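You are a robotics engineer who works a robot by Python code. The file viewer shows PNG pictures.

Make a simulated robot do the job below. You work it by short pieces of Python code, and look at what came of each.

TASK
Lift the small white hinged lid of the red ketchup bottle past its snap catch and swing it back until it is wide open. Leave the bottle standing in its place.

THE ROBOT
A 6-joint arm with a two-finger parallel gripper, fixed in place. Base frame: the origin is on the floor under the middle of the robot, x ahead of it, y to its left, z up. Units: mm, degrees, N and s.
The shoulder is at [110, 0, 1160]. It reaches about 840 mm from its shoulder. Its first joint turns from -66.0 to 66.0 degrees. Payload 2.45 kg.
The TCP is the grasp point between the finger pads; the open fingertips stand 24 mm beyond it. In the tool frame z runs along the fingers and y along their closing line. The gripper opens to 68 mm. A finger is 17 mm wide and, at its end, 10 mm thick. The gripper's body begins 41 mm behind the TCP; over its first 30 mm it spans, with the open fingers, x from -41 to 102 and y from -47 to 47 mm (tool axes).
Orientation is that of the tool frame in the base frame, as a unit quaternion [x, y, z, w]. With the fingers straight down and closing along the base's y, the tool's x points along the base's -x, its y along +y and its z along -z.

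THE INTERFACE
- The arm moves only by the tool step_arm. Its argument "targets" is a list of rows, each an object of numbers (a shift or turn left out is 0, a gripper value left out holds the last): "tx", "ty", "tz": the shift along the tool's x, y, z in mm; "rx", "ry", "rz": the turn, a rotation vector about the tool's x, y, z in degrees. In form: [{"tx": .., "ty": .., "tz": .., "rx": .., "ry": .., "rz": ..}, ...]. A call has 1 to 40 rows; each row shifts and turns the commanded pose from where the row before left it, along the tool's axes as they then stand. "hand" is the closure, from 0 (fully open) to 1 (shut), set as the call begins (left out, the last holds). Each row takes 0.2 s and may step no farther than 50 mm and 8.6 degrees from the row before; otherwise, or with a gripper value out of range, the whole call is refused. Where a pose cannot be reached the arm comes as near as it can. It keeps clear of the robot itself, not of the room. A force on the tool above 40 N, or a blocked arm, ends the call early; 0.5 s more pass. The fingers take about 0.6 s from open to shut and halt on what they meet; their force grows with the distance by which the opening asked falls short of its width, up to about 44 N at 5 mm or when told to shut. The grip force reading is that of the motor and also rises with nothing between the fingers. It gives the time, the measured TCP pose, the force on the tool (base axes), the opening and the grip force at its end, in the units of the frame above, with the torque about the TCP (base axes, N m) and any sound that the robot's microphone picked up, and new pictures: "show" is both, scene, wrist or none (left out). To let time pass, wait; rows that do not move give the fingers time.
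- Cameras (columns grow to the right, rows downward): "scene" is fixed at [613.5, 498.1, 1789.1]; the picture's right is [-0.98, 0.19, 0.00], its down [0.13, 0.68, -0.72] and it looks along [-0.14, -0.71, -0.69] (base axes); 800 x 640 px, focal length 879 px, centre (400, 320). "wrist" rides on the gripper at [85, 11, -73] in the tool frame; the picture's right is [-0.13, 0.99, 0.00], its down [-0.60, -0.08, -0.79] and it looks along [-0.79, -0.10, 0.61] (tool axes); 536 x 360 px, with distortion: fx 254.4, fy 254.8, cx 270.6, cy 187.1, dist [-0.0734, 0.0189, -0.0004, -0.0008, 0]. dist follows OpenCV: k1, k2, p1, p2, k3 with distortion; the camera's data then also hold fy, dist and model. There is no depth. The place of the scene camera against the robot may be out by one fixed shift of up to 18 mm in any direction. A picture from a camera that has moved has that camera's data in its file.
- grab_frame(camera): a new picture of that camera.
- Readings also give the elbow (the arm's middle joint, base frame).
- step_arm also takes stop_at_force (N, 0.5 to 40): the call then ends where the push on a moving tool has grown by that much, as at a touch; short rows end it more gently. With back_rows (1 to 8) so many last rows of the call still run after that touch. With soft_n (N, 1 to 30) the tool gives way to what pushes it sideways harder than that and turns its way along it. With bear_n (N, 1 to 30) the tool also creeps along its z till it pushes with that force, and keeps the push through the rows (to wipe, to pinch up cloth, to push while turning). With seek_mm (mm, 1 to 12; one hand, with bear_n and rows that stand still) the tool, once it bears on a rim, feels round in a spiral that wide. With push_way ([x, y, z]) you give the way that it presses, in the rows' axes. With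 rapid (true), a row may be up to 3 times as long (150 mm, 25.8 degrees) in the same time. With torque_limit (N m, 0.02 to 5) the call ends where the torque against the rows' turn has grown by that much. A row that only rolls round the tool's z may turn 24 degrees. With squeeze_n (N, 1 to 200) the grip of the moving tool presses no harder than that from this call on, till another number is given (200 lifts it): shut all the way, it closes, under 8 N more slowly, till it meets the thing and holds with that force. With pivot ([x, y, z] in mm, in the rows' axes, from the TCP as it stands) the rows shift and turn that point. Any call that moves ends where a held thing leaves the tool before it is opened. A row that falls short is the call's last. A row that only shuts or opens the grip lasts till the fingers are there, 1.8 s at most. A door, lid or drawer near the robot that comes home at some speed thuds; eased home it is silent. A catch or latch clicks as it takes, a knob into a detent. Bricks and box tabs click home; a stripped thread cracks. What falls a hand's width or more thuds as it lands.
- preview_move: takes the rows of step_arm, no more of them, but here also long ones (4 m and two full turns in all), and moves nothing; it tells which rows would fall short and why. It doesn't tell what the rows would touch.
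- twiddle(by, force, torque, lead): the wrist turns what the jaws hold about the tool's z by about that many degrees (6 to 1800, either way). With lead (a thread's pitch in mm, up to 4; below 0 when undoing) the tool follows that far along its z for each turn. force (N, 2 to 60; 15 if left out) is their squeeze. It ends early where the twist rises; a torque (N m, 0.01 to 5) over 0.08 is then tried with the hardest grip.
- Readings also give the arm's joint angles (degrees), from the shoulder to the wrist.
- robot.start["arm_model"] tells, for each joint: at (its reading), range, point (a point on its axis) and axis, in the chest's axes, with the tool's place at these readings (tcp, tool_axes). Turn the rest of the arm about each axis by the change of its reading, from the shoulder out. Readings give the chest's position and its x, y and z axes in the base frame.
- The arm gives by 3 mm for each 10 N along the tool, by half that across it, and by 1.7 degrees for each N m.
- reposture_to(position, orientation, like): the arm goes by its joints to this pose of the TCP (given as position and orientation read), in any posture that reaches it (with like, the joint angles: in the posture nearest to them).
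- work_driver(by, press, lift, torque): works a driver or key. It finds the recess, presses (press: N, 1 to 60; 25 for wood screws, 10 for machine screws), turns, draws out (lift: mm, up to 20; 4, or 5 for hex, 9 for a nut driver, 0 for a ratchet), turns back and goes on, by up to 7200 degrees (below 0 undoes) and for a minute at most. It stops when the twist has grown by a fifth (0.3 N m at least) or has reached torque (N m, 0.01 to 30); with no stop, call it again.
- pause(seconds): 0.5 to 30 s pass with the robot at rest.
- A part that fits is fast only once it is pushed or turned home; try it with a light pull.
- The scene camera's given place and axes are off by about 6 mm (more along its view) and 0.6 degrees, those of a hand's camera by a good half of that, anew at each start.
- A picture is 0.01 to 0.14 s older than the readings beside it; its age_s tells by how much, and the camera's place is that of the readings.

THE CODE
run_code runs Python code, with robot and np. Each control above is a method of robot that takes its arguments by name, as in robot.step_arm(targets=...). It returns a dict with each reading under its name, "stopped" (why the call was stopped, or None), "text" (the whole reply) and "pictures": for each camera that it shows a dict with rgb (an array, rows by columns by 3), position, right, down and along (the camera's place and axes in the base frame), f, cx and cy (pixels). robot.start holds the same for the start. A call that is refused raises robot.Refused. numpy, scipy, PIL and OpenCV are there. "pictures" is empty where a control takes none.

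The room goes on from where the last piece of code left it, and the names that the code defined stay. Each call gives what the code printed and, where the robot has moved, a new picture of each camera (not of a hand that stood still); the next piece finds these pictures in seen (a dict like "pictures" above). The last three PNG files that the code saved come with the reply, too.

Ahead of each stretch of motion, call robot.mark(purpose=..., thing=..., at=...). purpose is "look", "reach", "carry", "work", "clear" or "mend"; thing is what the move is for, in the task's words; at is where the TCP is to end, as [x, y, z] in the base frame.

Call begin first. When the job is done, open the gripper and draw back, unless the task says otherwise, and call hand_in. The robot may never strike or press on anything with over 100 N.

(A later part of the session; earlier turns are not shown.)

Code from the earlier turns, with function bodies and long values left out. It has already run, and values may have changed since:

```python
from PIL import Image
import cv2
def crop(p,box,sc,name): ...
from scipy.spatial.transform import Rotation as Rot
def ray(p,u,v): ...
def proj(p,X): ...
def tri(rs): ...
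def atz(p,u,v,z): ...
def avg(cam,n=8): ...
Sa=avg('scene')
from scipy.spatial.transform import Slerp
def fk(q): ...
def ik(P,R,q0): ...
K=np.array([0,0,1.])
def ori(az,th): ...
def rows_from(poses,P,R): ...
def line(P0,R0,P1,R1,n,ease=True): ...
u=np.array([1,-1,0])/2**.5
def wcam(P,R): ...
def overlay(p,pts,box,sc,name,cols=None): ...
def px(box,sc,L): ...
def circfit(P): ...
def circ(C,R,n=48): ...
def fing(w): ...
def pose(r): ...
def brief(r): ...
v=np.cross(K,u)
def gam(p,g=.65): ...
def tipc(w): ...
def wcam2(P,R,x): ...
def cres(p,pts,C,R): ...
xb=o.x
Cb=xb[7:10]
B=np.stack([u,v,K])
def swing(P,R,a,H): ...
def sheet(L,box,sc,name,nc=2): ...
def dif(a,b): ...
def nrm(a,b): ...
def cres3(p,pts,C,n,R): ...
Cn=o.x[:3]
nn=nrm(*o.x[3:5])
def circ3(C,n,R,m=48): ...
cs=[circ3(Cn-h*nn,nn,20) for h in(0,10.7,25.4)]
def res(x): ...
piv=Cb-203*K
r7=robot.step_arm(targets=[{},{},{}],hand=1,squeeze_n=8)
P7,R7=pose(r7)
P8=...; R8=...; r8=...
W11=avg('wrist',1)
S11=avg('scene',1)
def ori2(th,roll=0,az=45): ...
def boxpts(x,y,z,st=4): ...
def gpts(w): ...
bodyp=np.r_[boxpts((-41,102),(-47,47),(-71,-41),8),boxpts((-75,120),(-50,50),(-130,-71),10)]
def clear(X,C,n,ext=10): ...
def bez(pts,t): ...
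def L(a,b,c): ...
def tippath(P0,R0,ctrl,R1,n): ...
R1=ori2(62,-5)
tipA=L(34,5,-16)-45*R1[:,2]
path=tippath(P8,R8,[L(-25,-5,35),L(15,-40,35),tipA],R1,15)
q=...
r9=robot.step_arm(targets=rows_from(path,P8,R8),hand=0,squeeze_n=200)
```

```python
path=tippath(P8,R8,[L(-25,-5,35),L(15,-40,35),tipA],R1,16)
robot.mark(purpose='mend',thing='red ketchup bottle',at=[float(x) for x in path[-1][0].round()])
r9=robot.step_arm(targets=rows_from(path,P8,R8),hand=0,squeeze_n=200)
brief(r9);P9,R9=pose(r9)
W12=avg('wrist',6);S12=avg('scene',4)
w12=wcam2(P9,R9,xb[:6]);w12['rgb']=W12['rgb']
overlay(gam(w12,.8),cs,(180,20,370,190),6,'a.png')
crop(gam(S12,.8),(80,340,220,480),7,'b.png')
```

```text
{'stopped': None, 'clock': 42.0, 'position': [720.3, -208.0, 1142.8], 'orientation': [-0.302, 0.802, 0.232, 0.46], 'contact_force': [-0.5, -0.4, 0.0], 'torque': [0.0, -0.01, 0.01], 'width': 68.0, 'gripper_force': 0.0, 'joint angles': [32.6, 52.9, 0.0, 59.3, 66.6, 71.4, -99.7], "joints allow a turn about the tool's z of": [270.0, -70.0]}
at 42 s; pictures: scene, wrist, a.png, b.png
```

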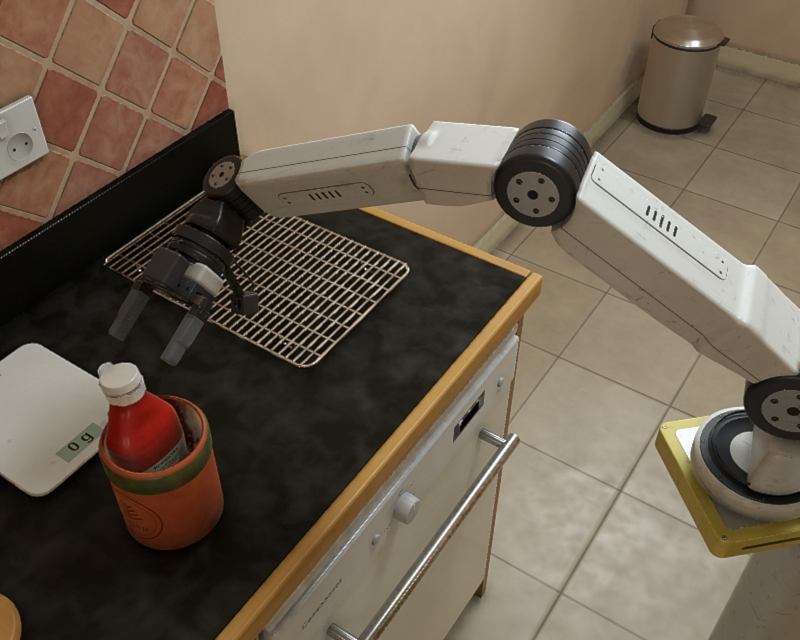

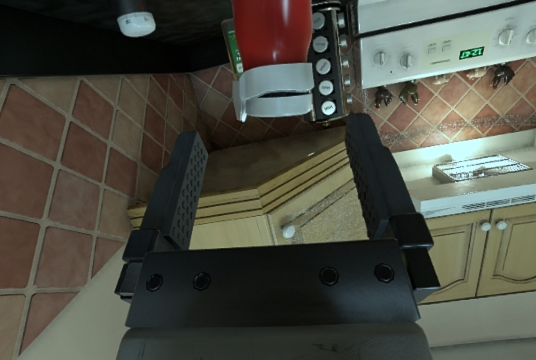

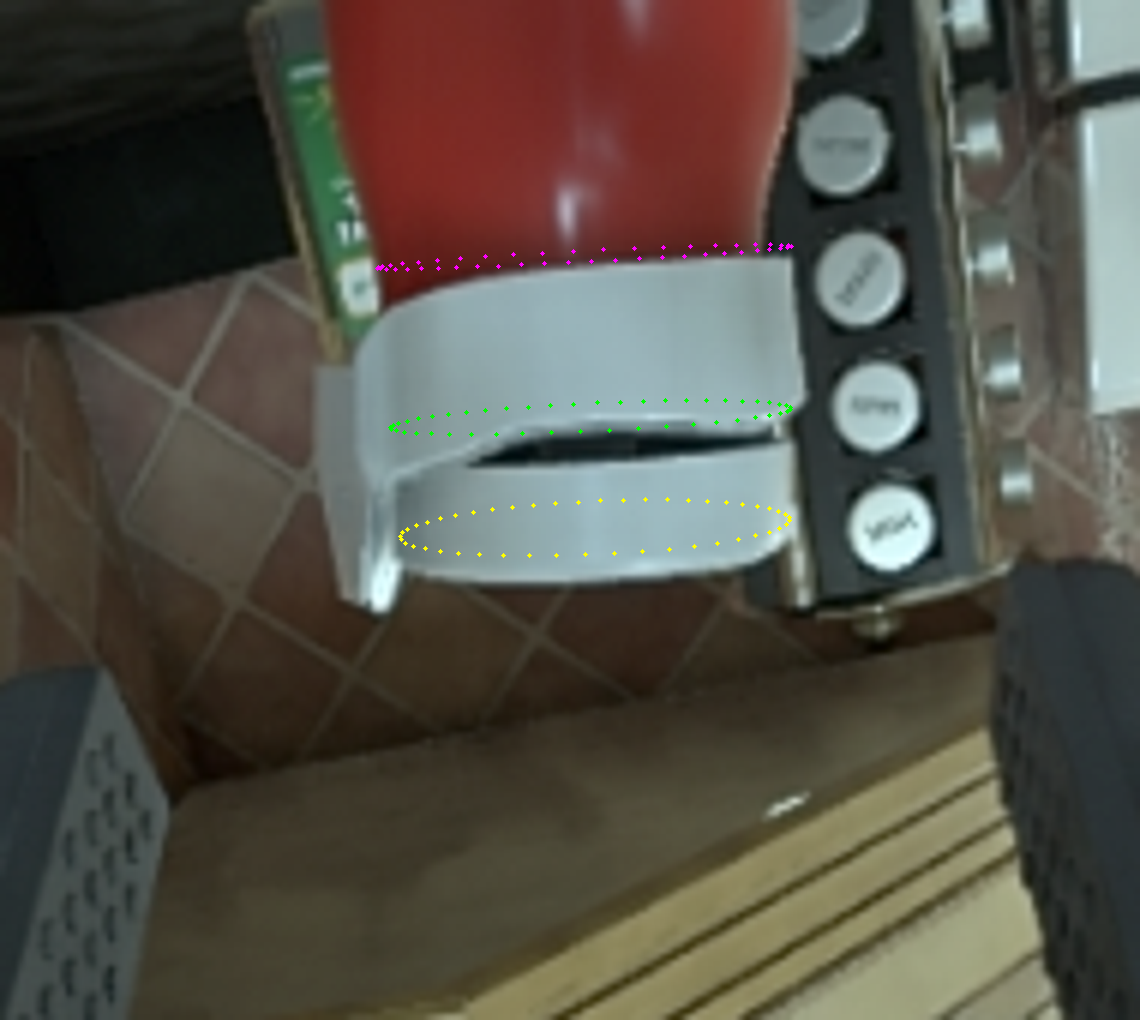

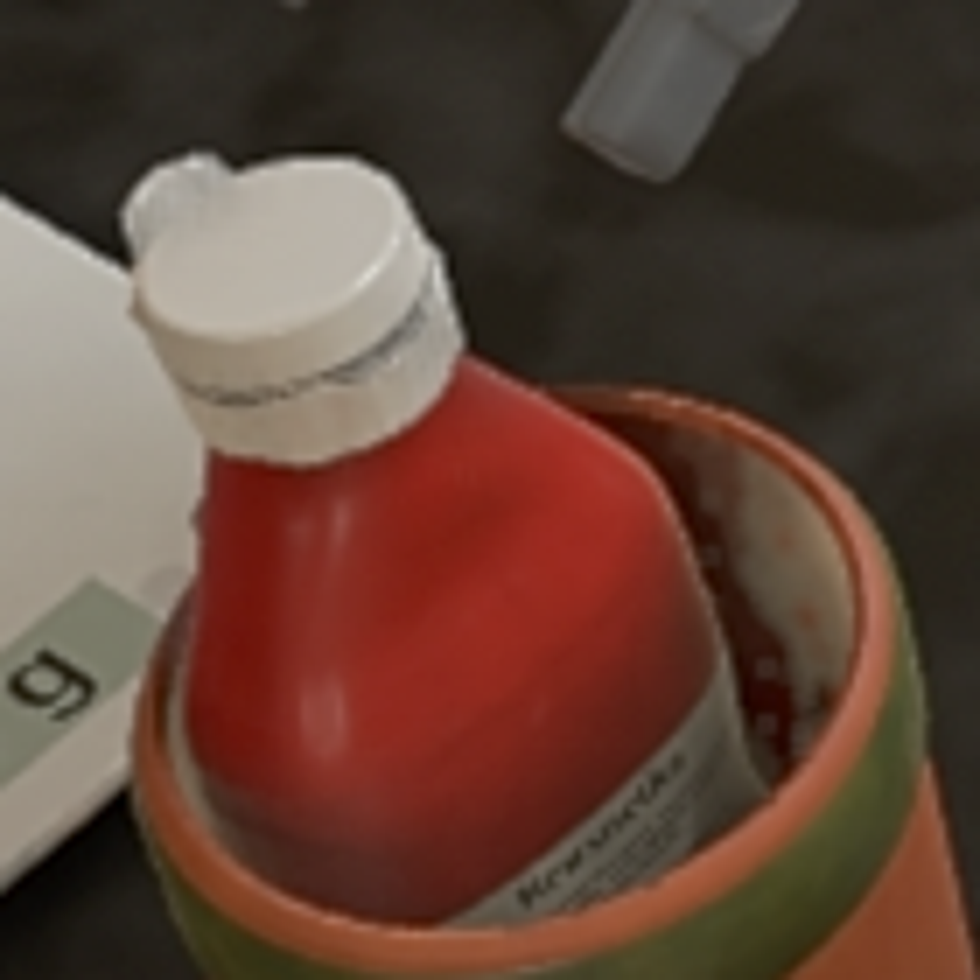

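```python
def rect(p,plane_v,ur,kr,sc,name,grid=10,g=.8):
    us=np.arange(ur[0],ur[1],1/sc);ks=np.arange(kr[1],kr[0],-1/sc)
    U,Kk=np.meshgrid(us,ks);X=Cb+U.reshape(-1,1)*u+plane_v*v+Kk.reshape(-1,1)*K
    uv=proj(p,X).reshape(len(ks),len(us),2).astype(np.float32)
    im=cv2.remap(gam(p,g)['rgb'],uv[...,0],uv[...,1],cv2.INTER_CUBIC)
    for a in range(int(np.ceil(ur[0]/grid))*grid,ur[1],grid):
        cv2.putText(im,str(a),(int((a-ur[0])*sc),15),0,.5,(255,255,0),1)
        for b in range(int(np.ceil(kr[0]/grid))*grid,kr[1],grid):
            cv2.circle(im,(int((a-ur[0])*sc),int((kr[1]-b)*sc)),2,(255,255,0),-1)
            cv2.putText(im,str(b),(2,int((kr[1]-b)*sc)),0,.5,(255,255,0),1)
    Image.fromarray(im).save(name)
W12=avg('wrist',12);w12['rgb']=W12['rgb']
rect(w12,0,(-10,80),(-55,20),13,'a.png')
Image.fromarray(gam(W12,.8)['rgb'][::-1,::-1]).resize((1340,900),Image.BICUBIC).save('b.png')
crop(S12,(88,352,158,422),14,'c.png')
```

```text
at 42 s; pictures: a.png, b.png, c.png
```

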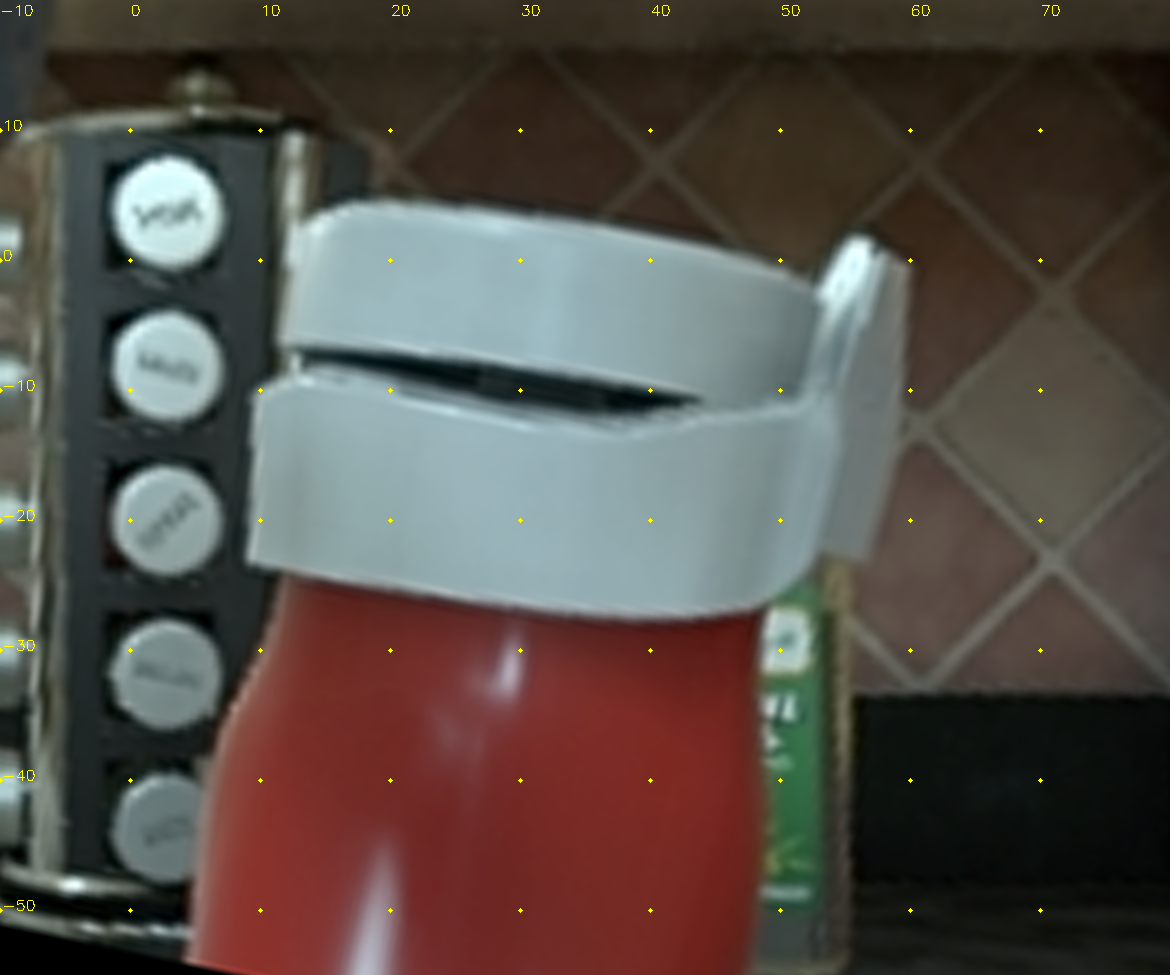

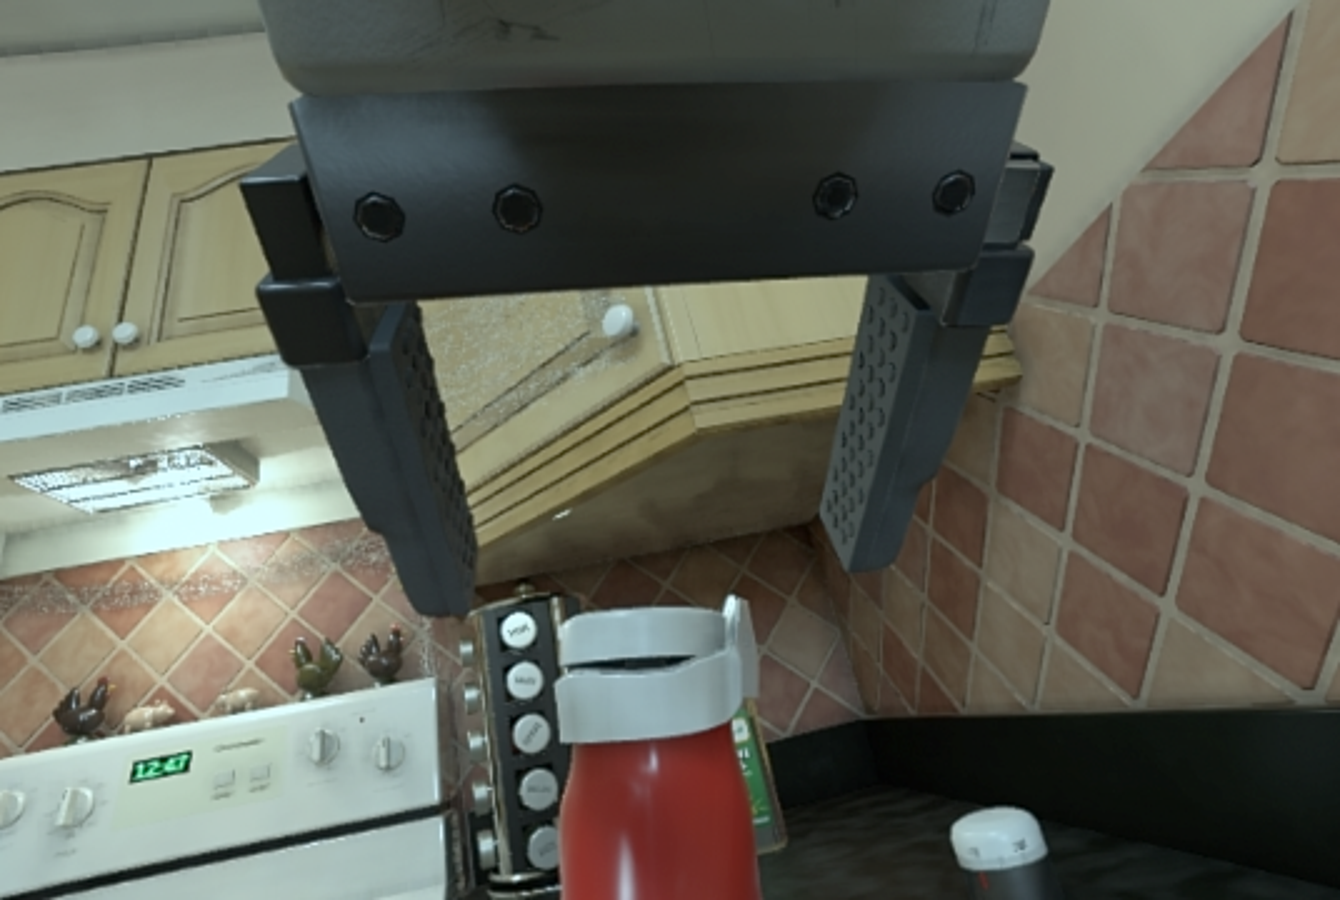

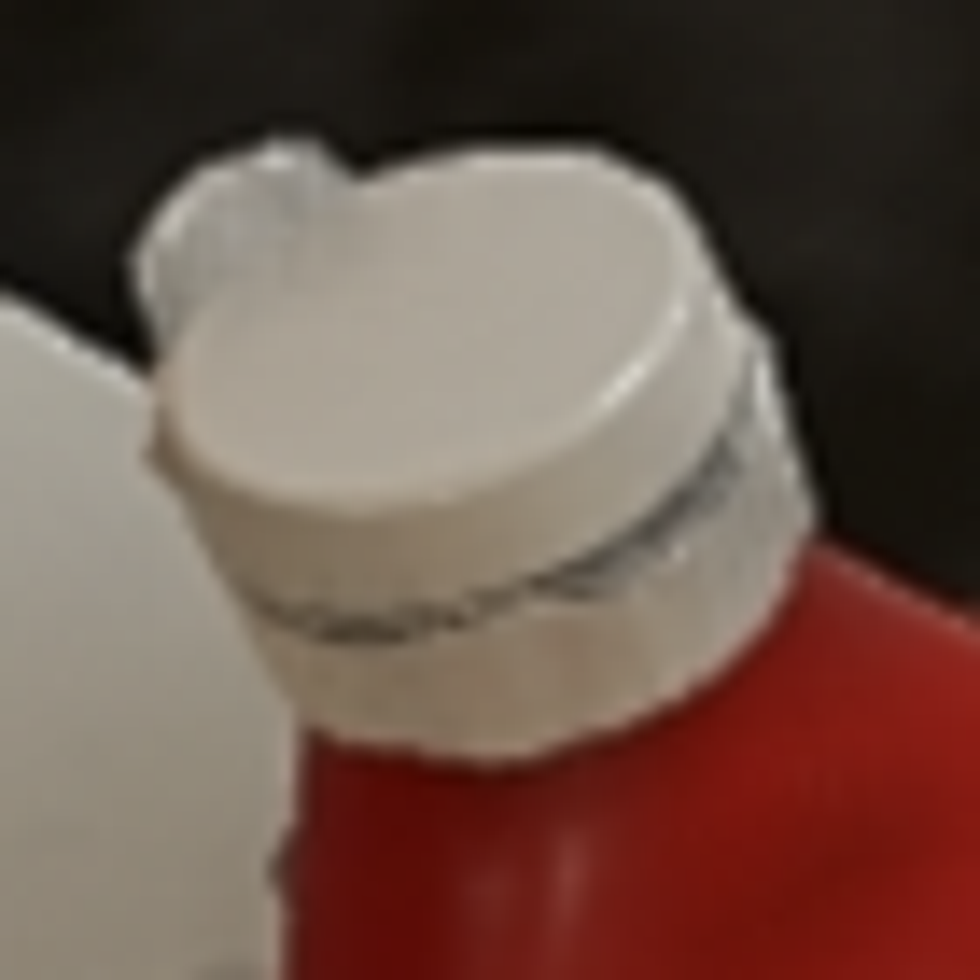

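```python
R1=ori2(64,-9);P1=L(34,1,-12.5)+(7-24)*R1[:,2]
path=line(P9,R9,P1,R1,6)
for p,r in path: print(np.round(clear(p+gpts(56)@r.T,Cn,nn,6)),np.round(clear(p+bodyp@r.T,Cn,nn)))
robot.mark(purpose='mend',thing='red ketchup bottle',at=[float(x) for x in P1.round()])
r10=robot.step_arm(targets=rows_from(path,P9,R9),hand=0.17)
brief(r10);P10,R10=pose(r10)
def look(r,ur=(-10,80),kr=(-55,25),sc=12,box=(70,330,220,480)):
    P,R=pose(r);W=avg('wrist',3);S=avg('scene',2)
    w=wcam2(P,R,xb[:6]);w['rgb']=W['rgb'];S['position']=Sa['position']+xb[13:16]
    rect(w,0,ur,kr,sc,'a.png');crop(gam(S,.8),box,6,'b.png')
    print('tip',(B@(P+24*R[:,2]-Cb)).round(1),'F uvk',(B@r['contact_force']).round(1),'T',(B@r['torque']).round(2))
    return w,S
w13,S13=look(r10)
```

```text
[21. 73.] [75. 80.]
[15. 68.] [66. 71.]
[ 8. 62.] [55. 59.]
[ 5. 57.] [45. 48.]
[ 5. 52.] [38. 39.]
[ 5. 50.] [34. 34.]
{'stopped': None, 'clock': 43.4, 'position': [749.2, -174.4, 1121.0], 'orientation': [-0.288, 0.795, 0.265, 0.464], 'contact_force': [-0.1, 0.3, -0.7], 'torque': [0.03, 0.03, -0.01], 'width': 55.9, 'gripper_force': 0.0, 'joint angles': [28.9, 58.1, 0.0, 54.7, 69.8, 70.5, -96.8], "joints allow a turn about the tool's z of": [260.0, -70.0]}
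tip [ 31.9   8.4 -14.7] F uvk [-0.3  0.1 -0.7] T [-0.    0.04 -0.01]
at 44 s; pictures: scene, wrist, a.png, b.png
```

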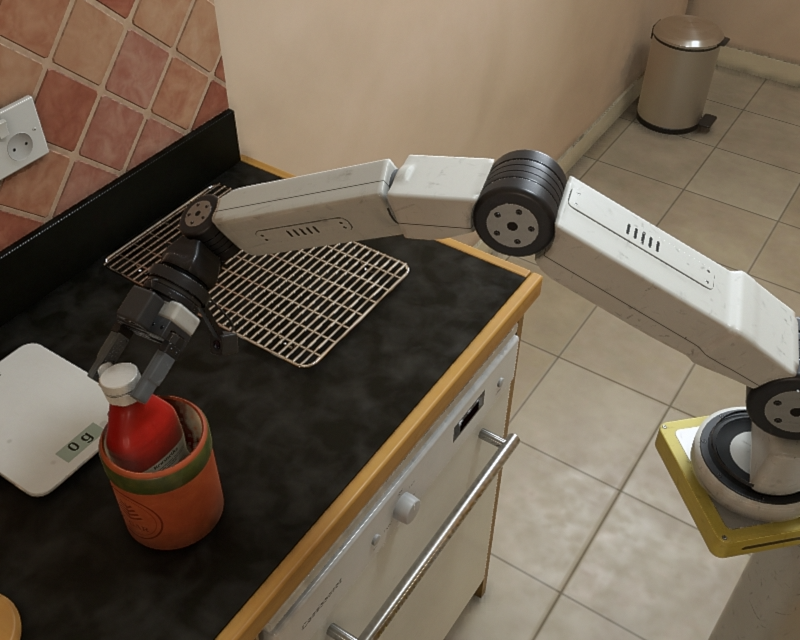

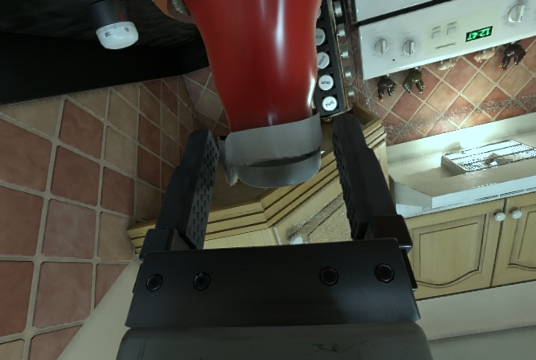

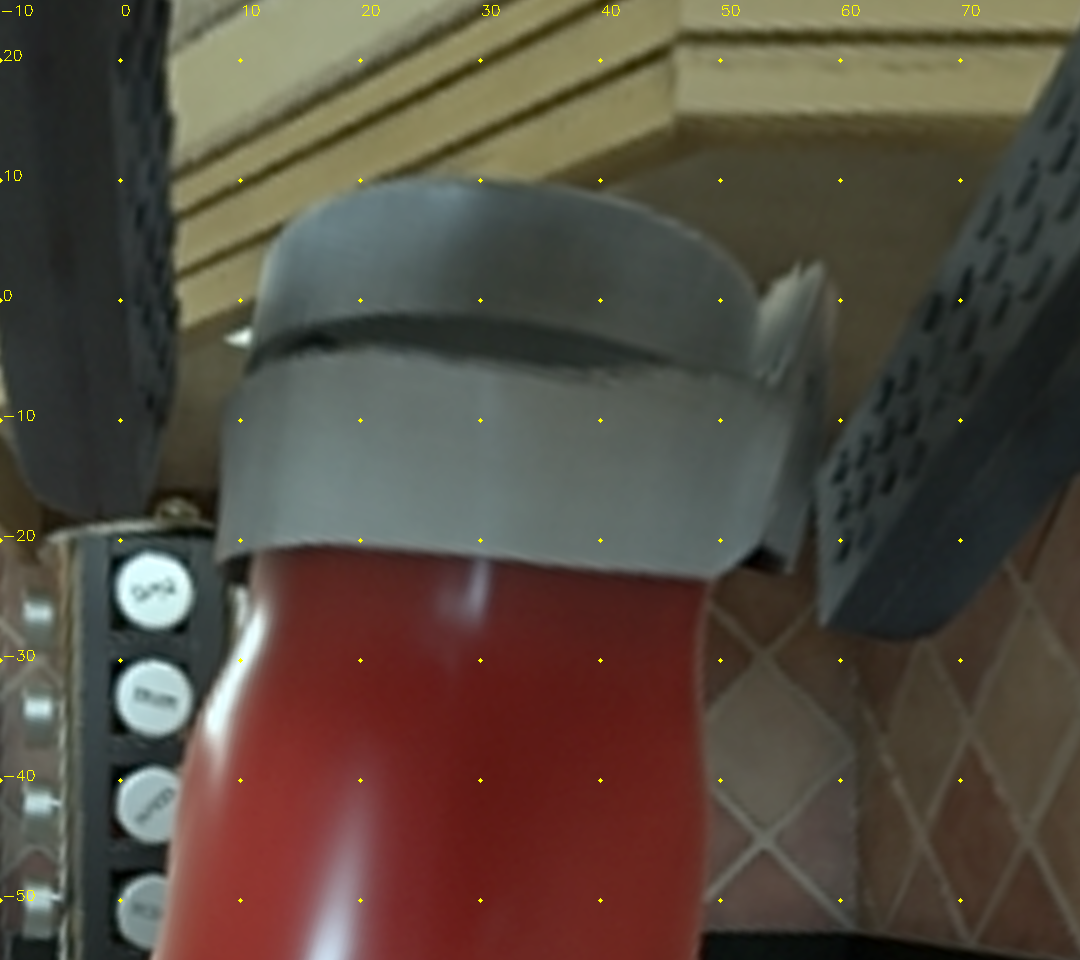

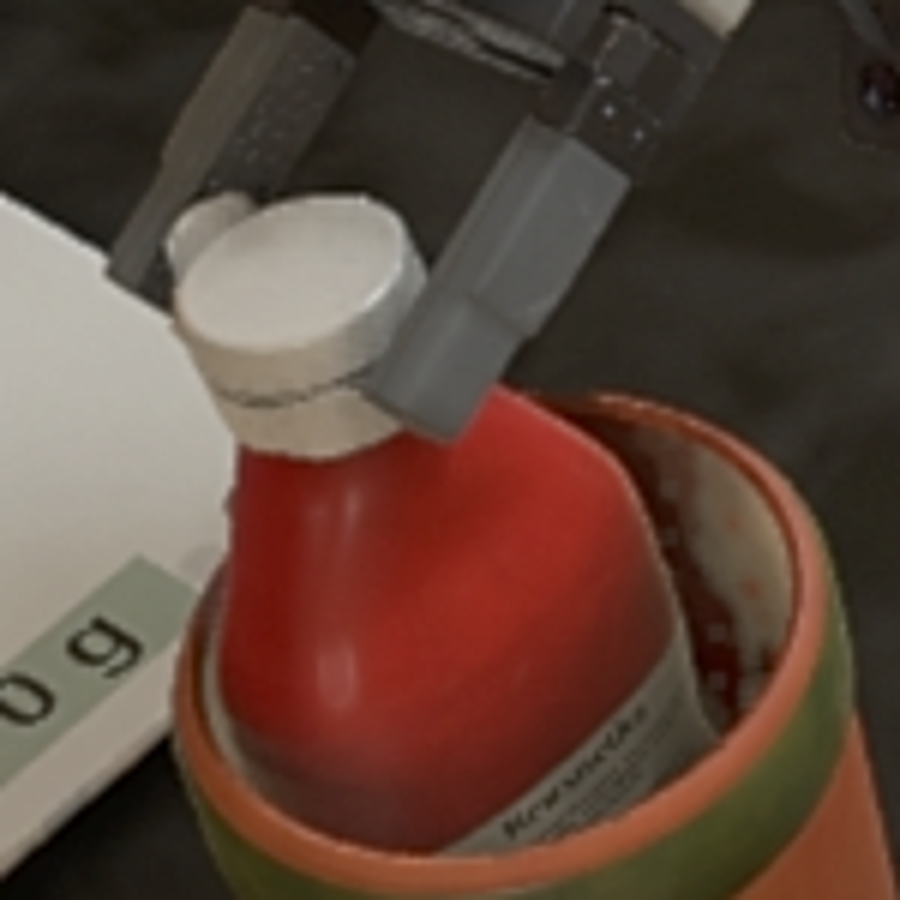

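```python
path=[swing(P10,R10,9.0*t,piv) for t in (.06,.17,.32,.5,.68,.83,.94,1)]
print((B@(path[-1][0]+24*path[-1][1][:,2]-Cb)).round(1))
robot.mark(purpose='mend',thing='red ketchup bottle',at=[float(x) for x in path[-1][0].round()])
r11=robot.step_arm(targets=rows_from(path,P10,R10),hand=0.285,stop_at_force=8)
brief(r11);P11,R11=pose(r11)
w14,S14=look(r11,(-40,50))
```

```text
[  2.    8.4 -12. ]
{'stopped': None, 'clock': 45.7, 'position': [727.4, -153.2, 1123.8], 'orientation': [-0.325, 0.782, 0.202, 0.492], 'contact_force': [3.7, -3.5, 1.6], 'torque': [-0.01, -0.03, -0.12], 'width': 49.2, 'gripper_force': 2.3, 'joint angles': [27.8, 49.0, 0.0, 70.9, 74.2, 63.3, -112.4], "joints allow a turn about the tool's z of": [280.0, -60.0]}
tip [  3.3   8.  -12. ] F uvk [5.1 0.1 1.6] T [ 0.01 -0.03 -0.12]
at 46 s; pictures: scene, wrist, a.png, b.png
```

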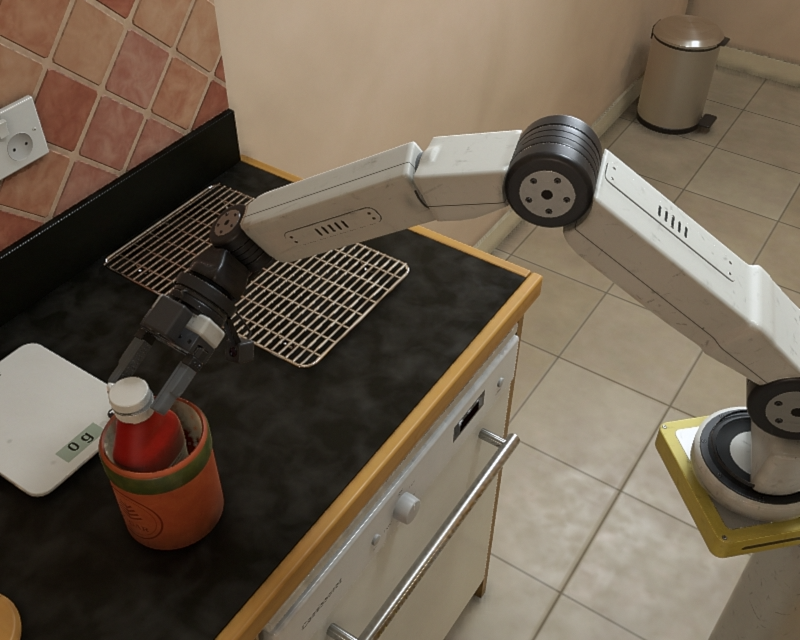

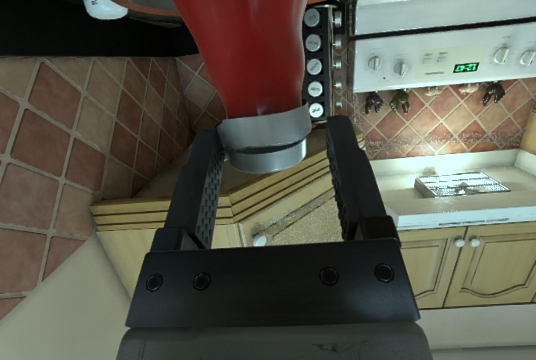

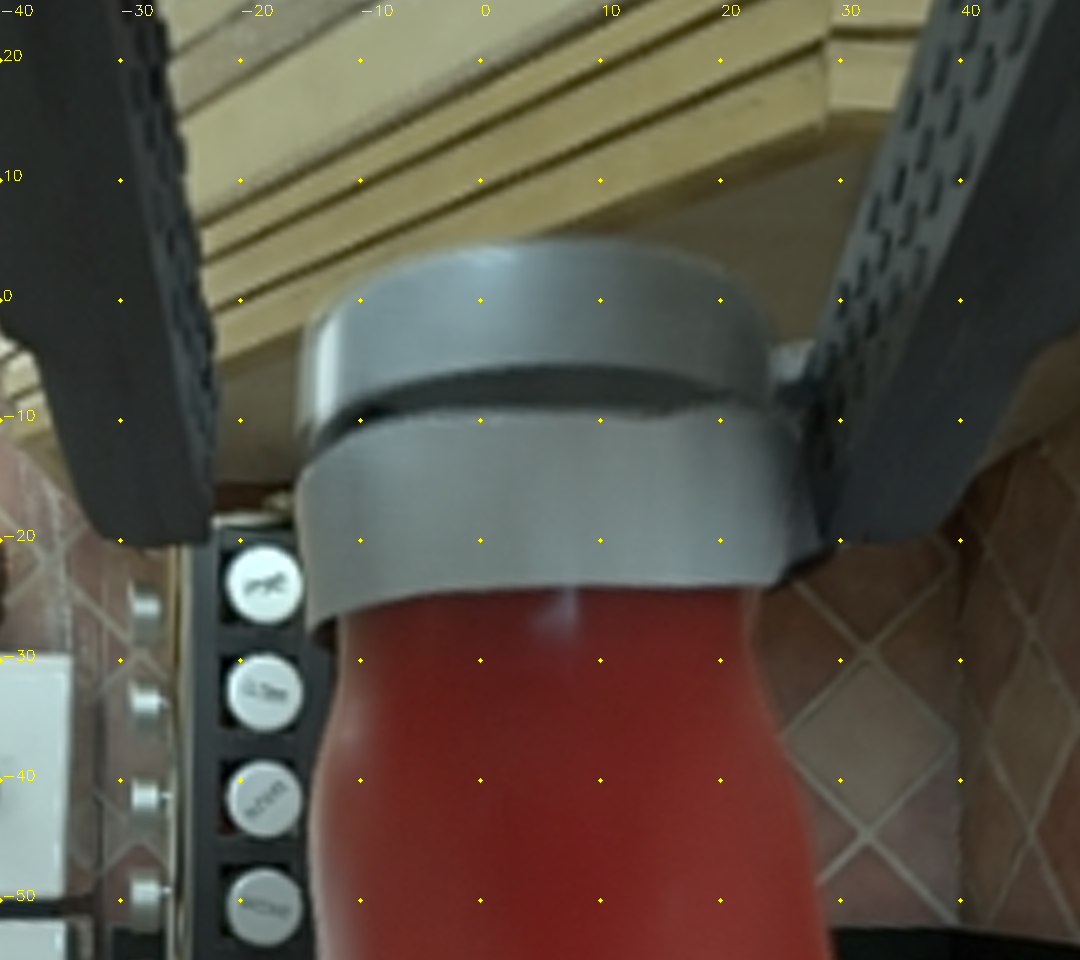

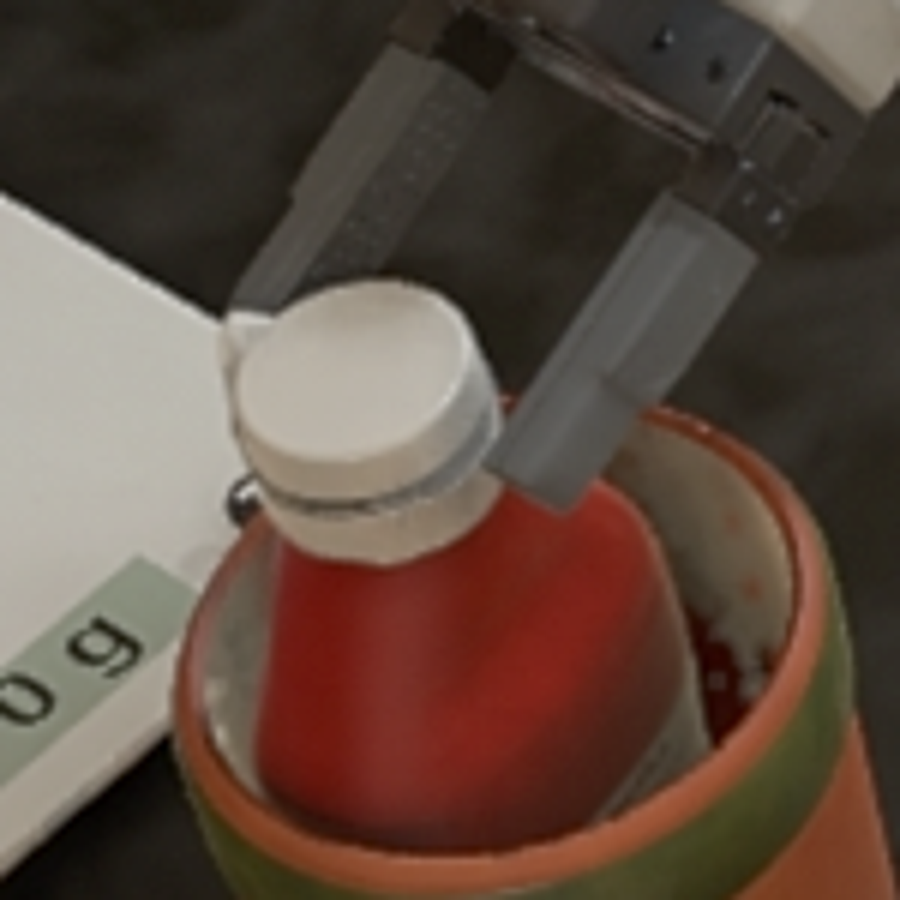

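```python
w14,S14=look(r11,(-50,60),(-100,25),8)
sheet([Sa,S14],(85,360,235,560),4.5,'b.png')
crop(S14,(95,365,170,435),14,'c.png')
```

```text
tip [  3.3   8.  -12. ] F uvk [5.1 0.1 1.6] T [ 0.01 -0.03 -0.12]
at 50 s; pictures: a.png, b.png, c.png
```

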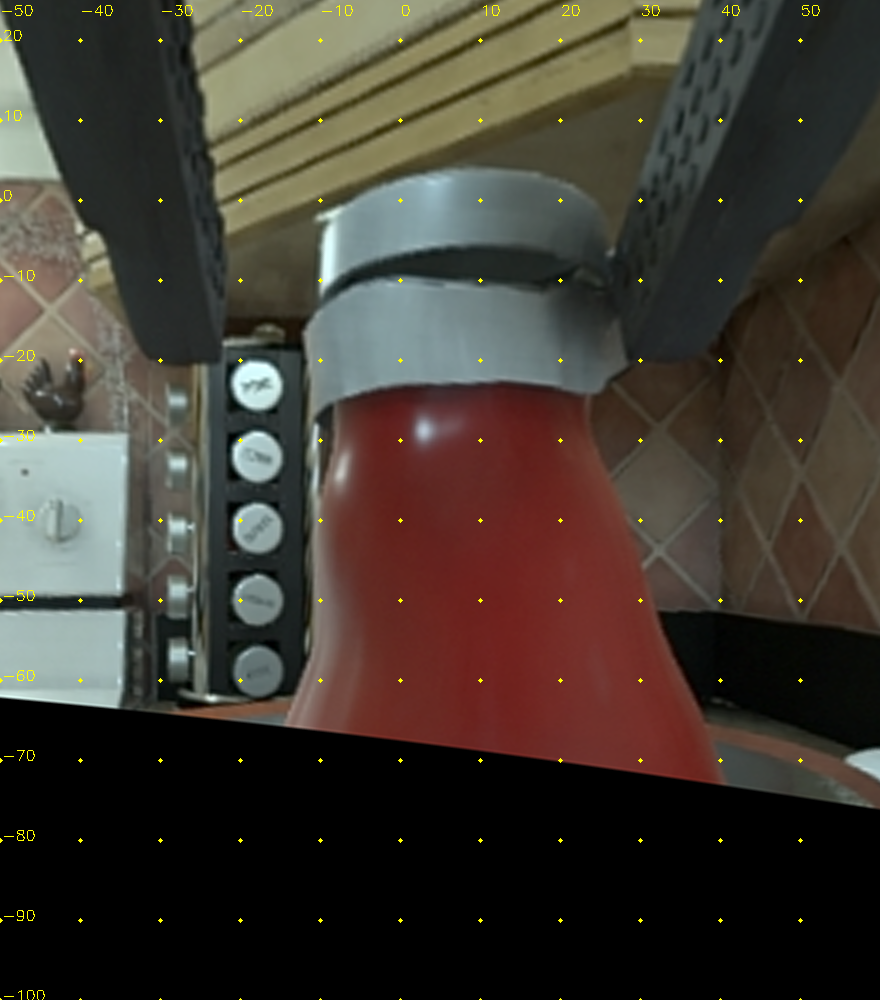

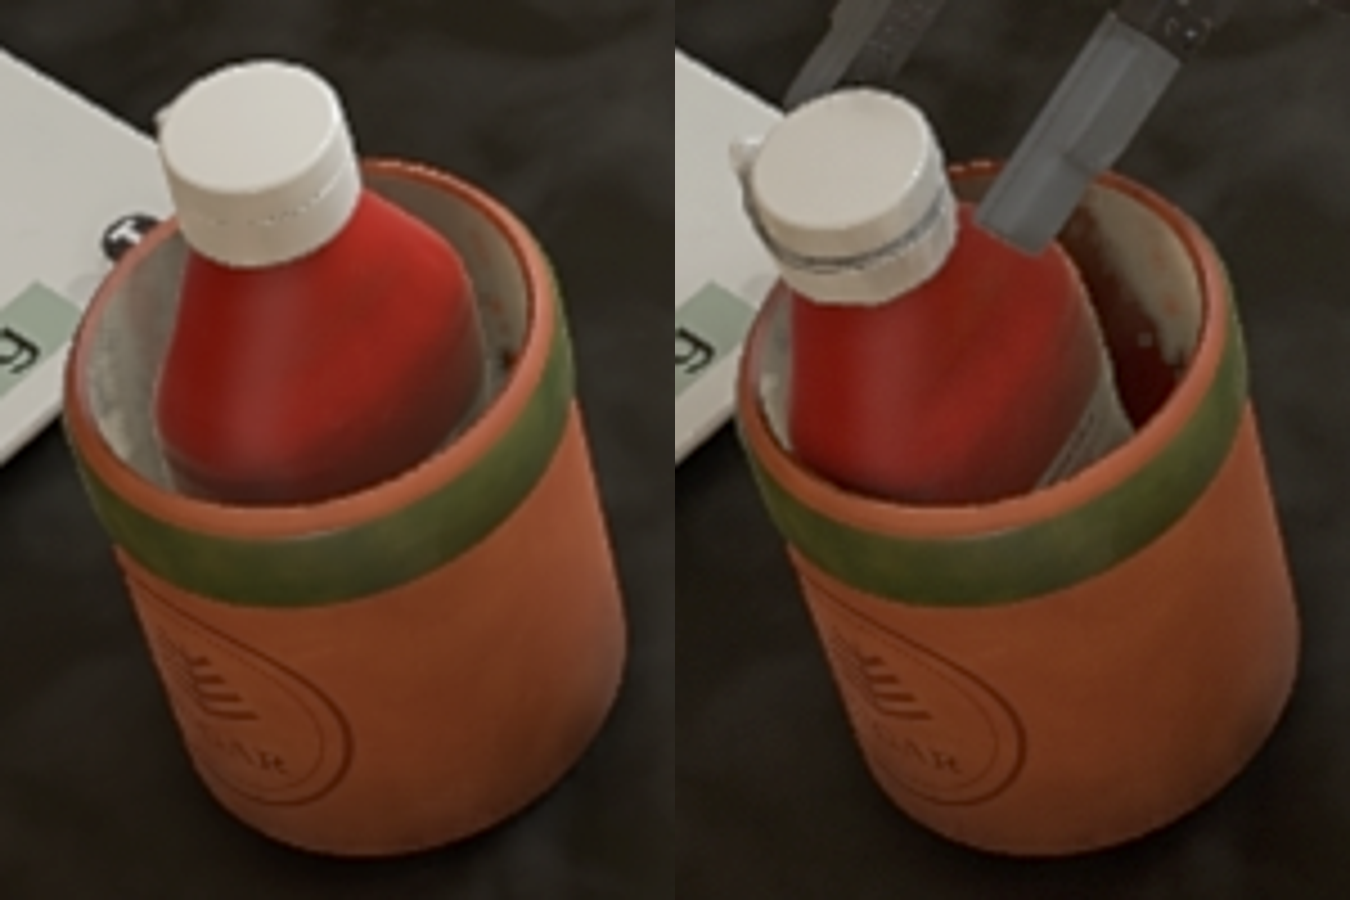

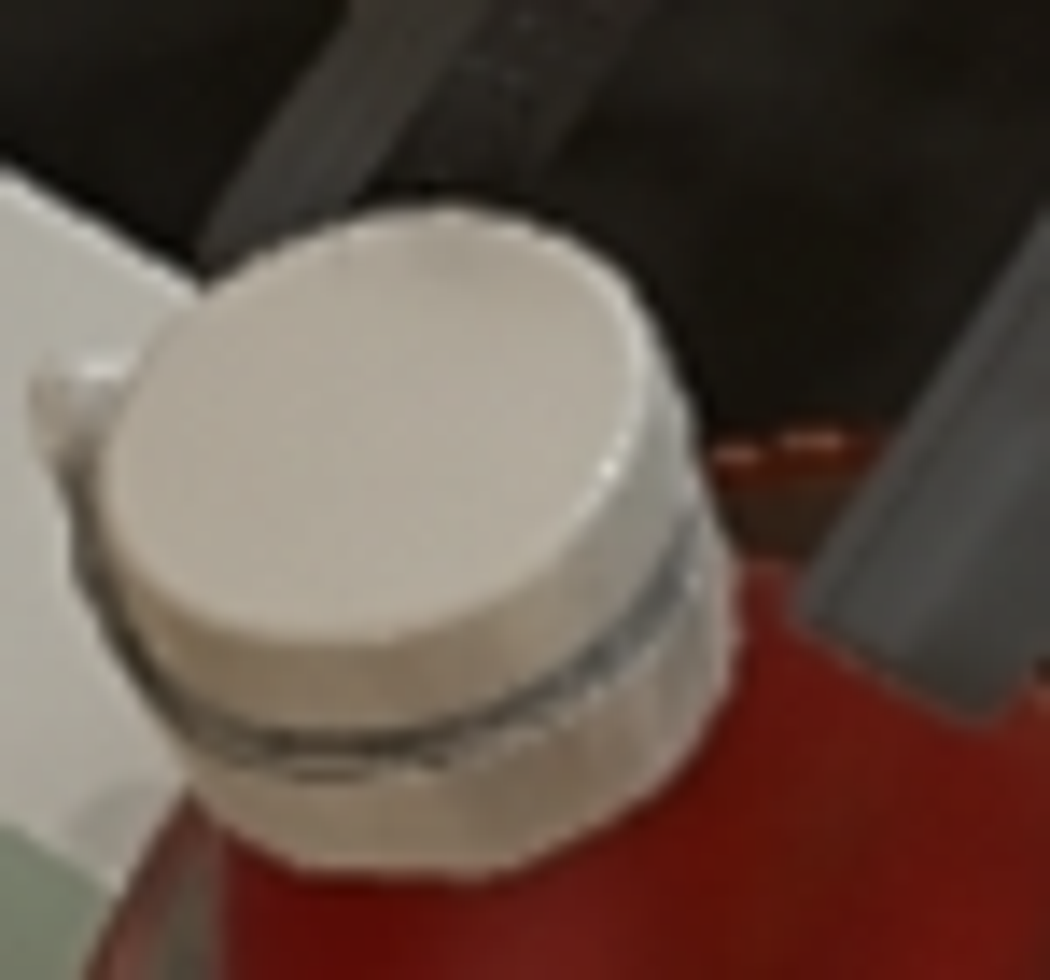

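```python
R1=ori2(64,-3);P1=L(17,21,-13.5)-24*R1[:,2]
robot.mark(purpose='mend',thing='red ketchup bottle',at=[float(x) for x in P1.round()])
r12=robot.step_arm(targets=rows_from(line(P11,R11,P1,R1,4),P11,R11))
brief(r12);P12,R12=pose(r12)
w15,S15=look(r12,(-25,65))
```

```text
{'stopped': None, 'clock': 50.9, 'position': [746.5, -154.0, 1119.7], 'orientation': [-0.316, 0.787, 0.225, 0.479], 'contact_force': [-0.8, 0.1, -0.4], 'torque': [-0.01, 0.02, 0.04], 'width': 49.2, 'gripper_force': 0.3, 'joint angles': [27.1, 53.9, 0.0, 62.2, 71.7, 65.6, -105.1], "joints allow a turn about the tool's z of": [270.0, -60.0]}
tip [ 16.5  20.8 -16.2] F uvk [-0.6 -0.5 -0.4] T [-0.02  0.01  0.04]
at 51 s; pictures: scene, wrist, a.png, b.png
```

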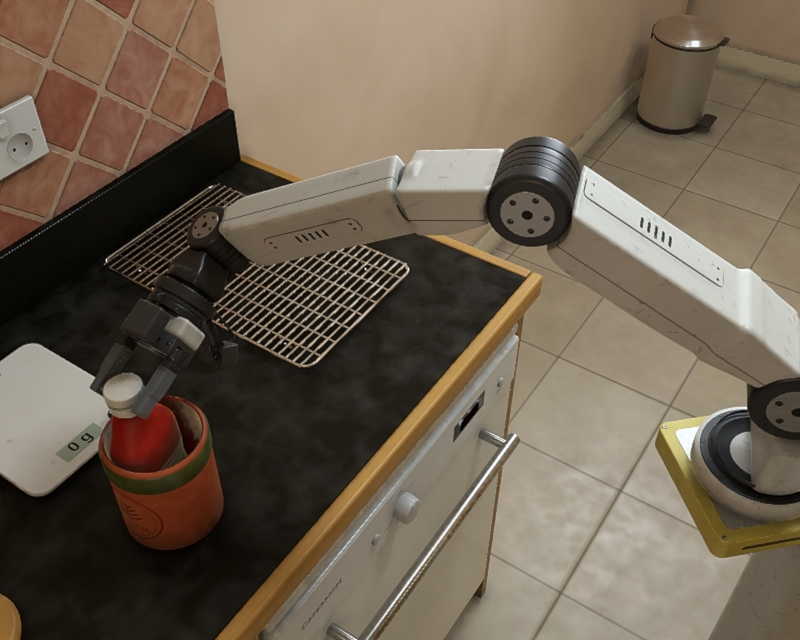

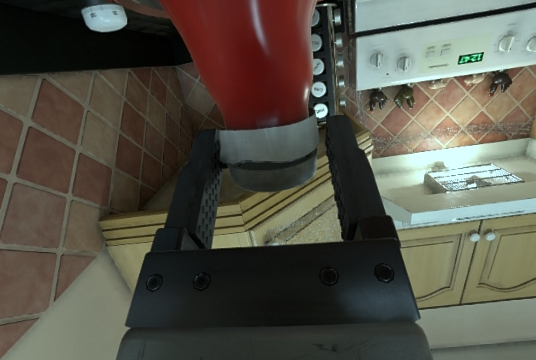

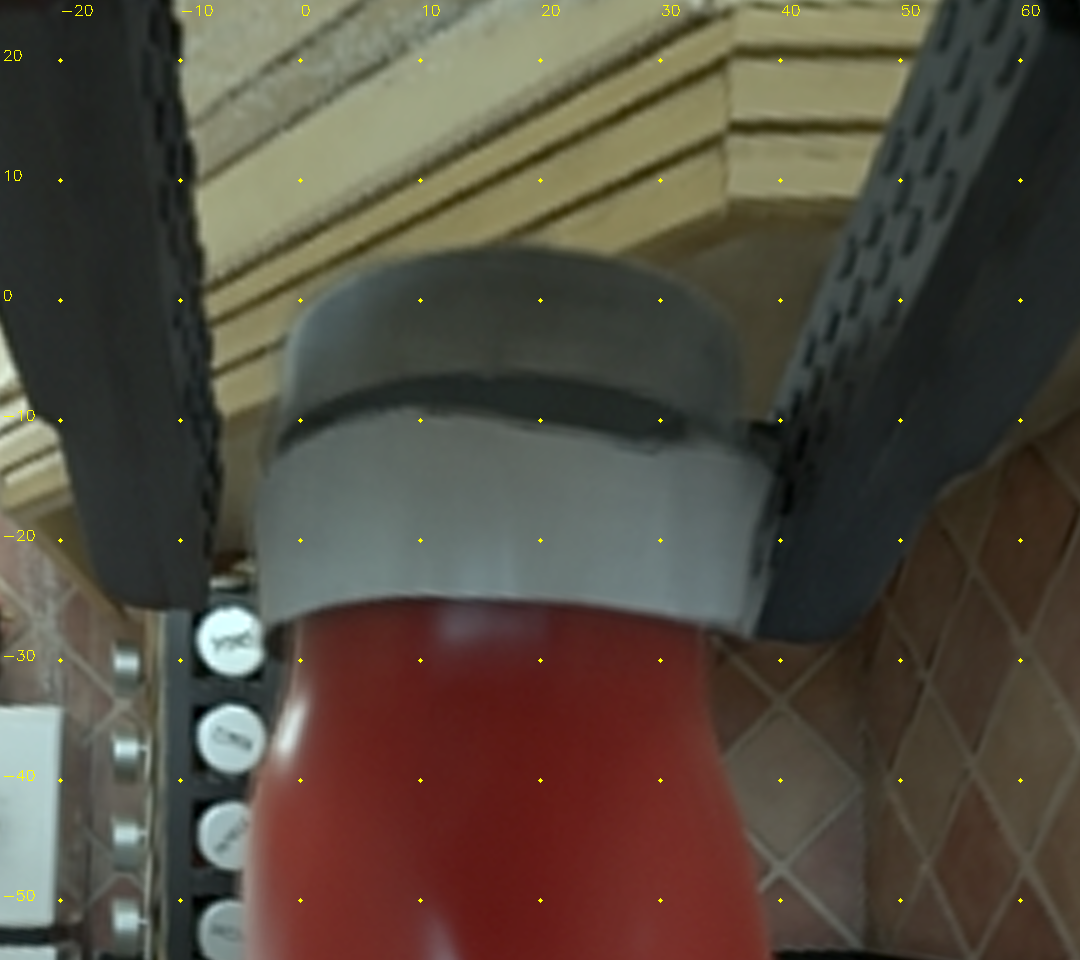

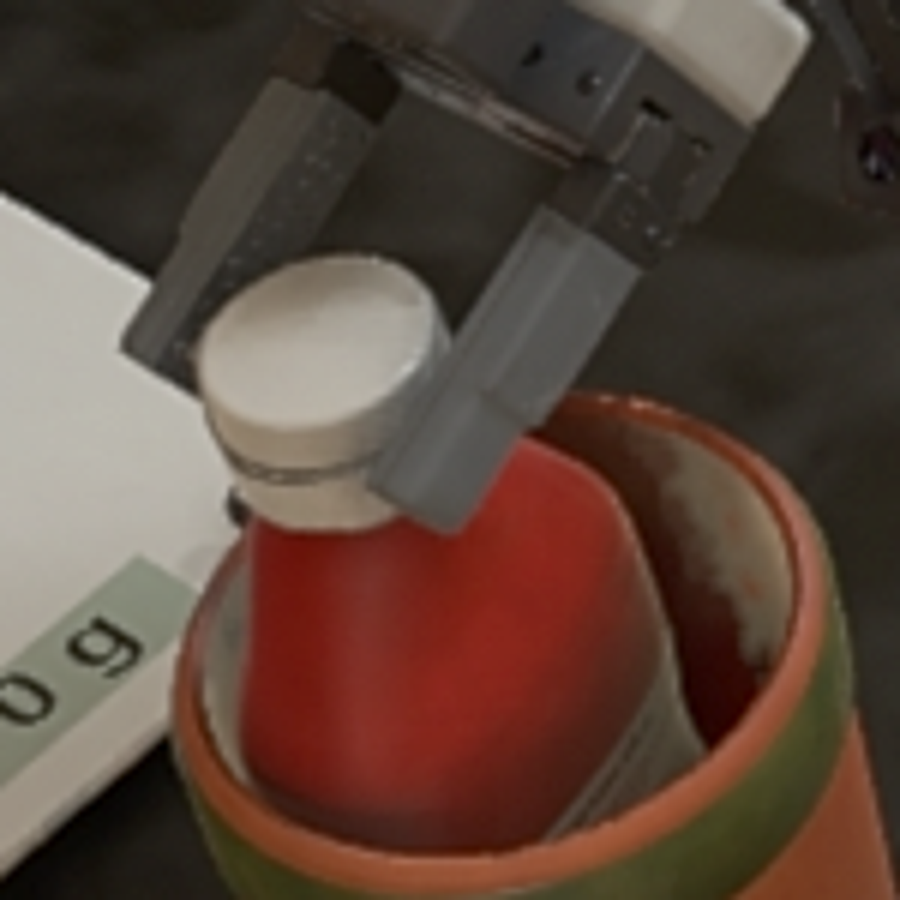

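```python
w15,S15=look(r12,(-25,65))
crop(gam(w15,.7),(200,110,340,210),9,'a.png')
crop(S15,(85,355,165,435),12,'b.png')
print(r12['text'])
```

```text
tip [ 16.5  20.8 -16.2] F uvk [-0.6 -0.5 -0.4] T [-0.02  0.01  0.04]
clock: 50.9
position: [746.5, -154.0, 1119.7]
orientation: [-0.316, 0.787, 0.225, 0.479]
contact_force: [-0.8, 0.1, -0.4]
torque: [-0.01, 0.02, 0.04]
width: 49.2
gripper_force: 0.3
joint angles: [27.1, 53.9, 0.0, 62.2, 71.7, 65.6, -105.1]
elbow: [352.9, -123.5, 1321.5]
joints allow a turn about the tool's z of: [270.0, -60.0]
chest position: [110.4, -0.8, 1160.5]
chest axes: [[1.0, 0.0, 0.0], [0.0, 1.0, 0.0], [0.0, 0.0, 1.0]]
at 55 s; pictures: a.png, b.png
```

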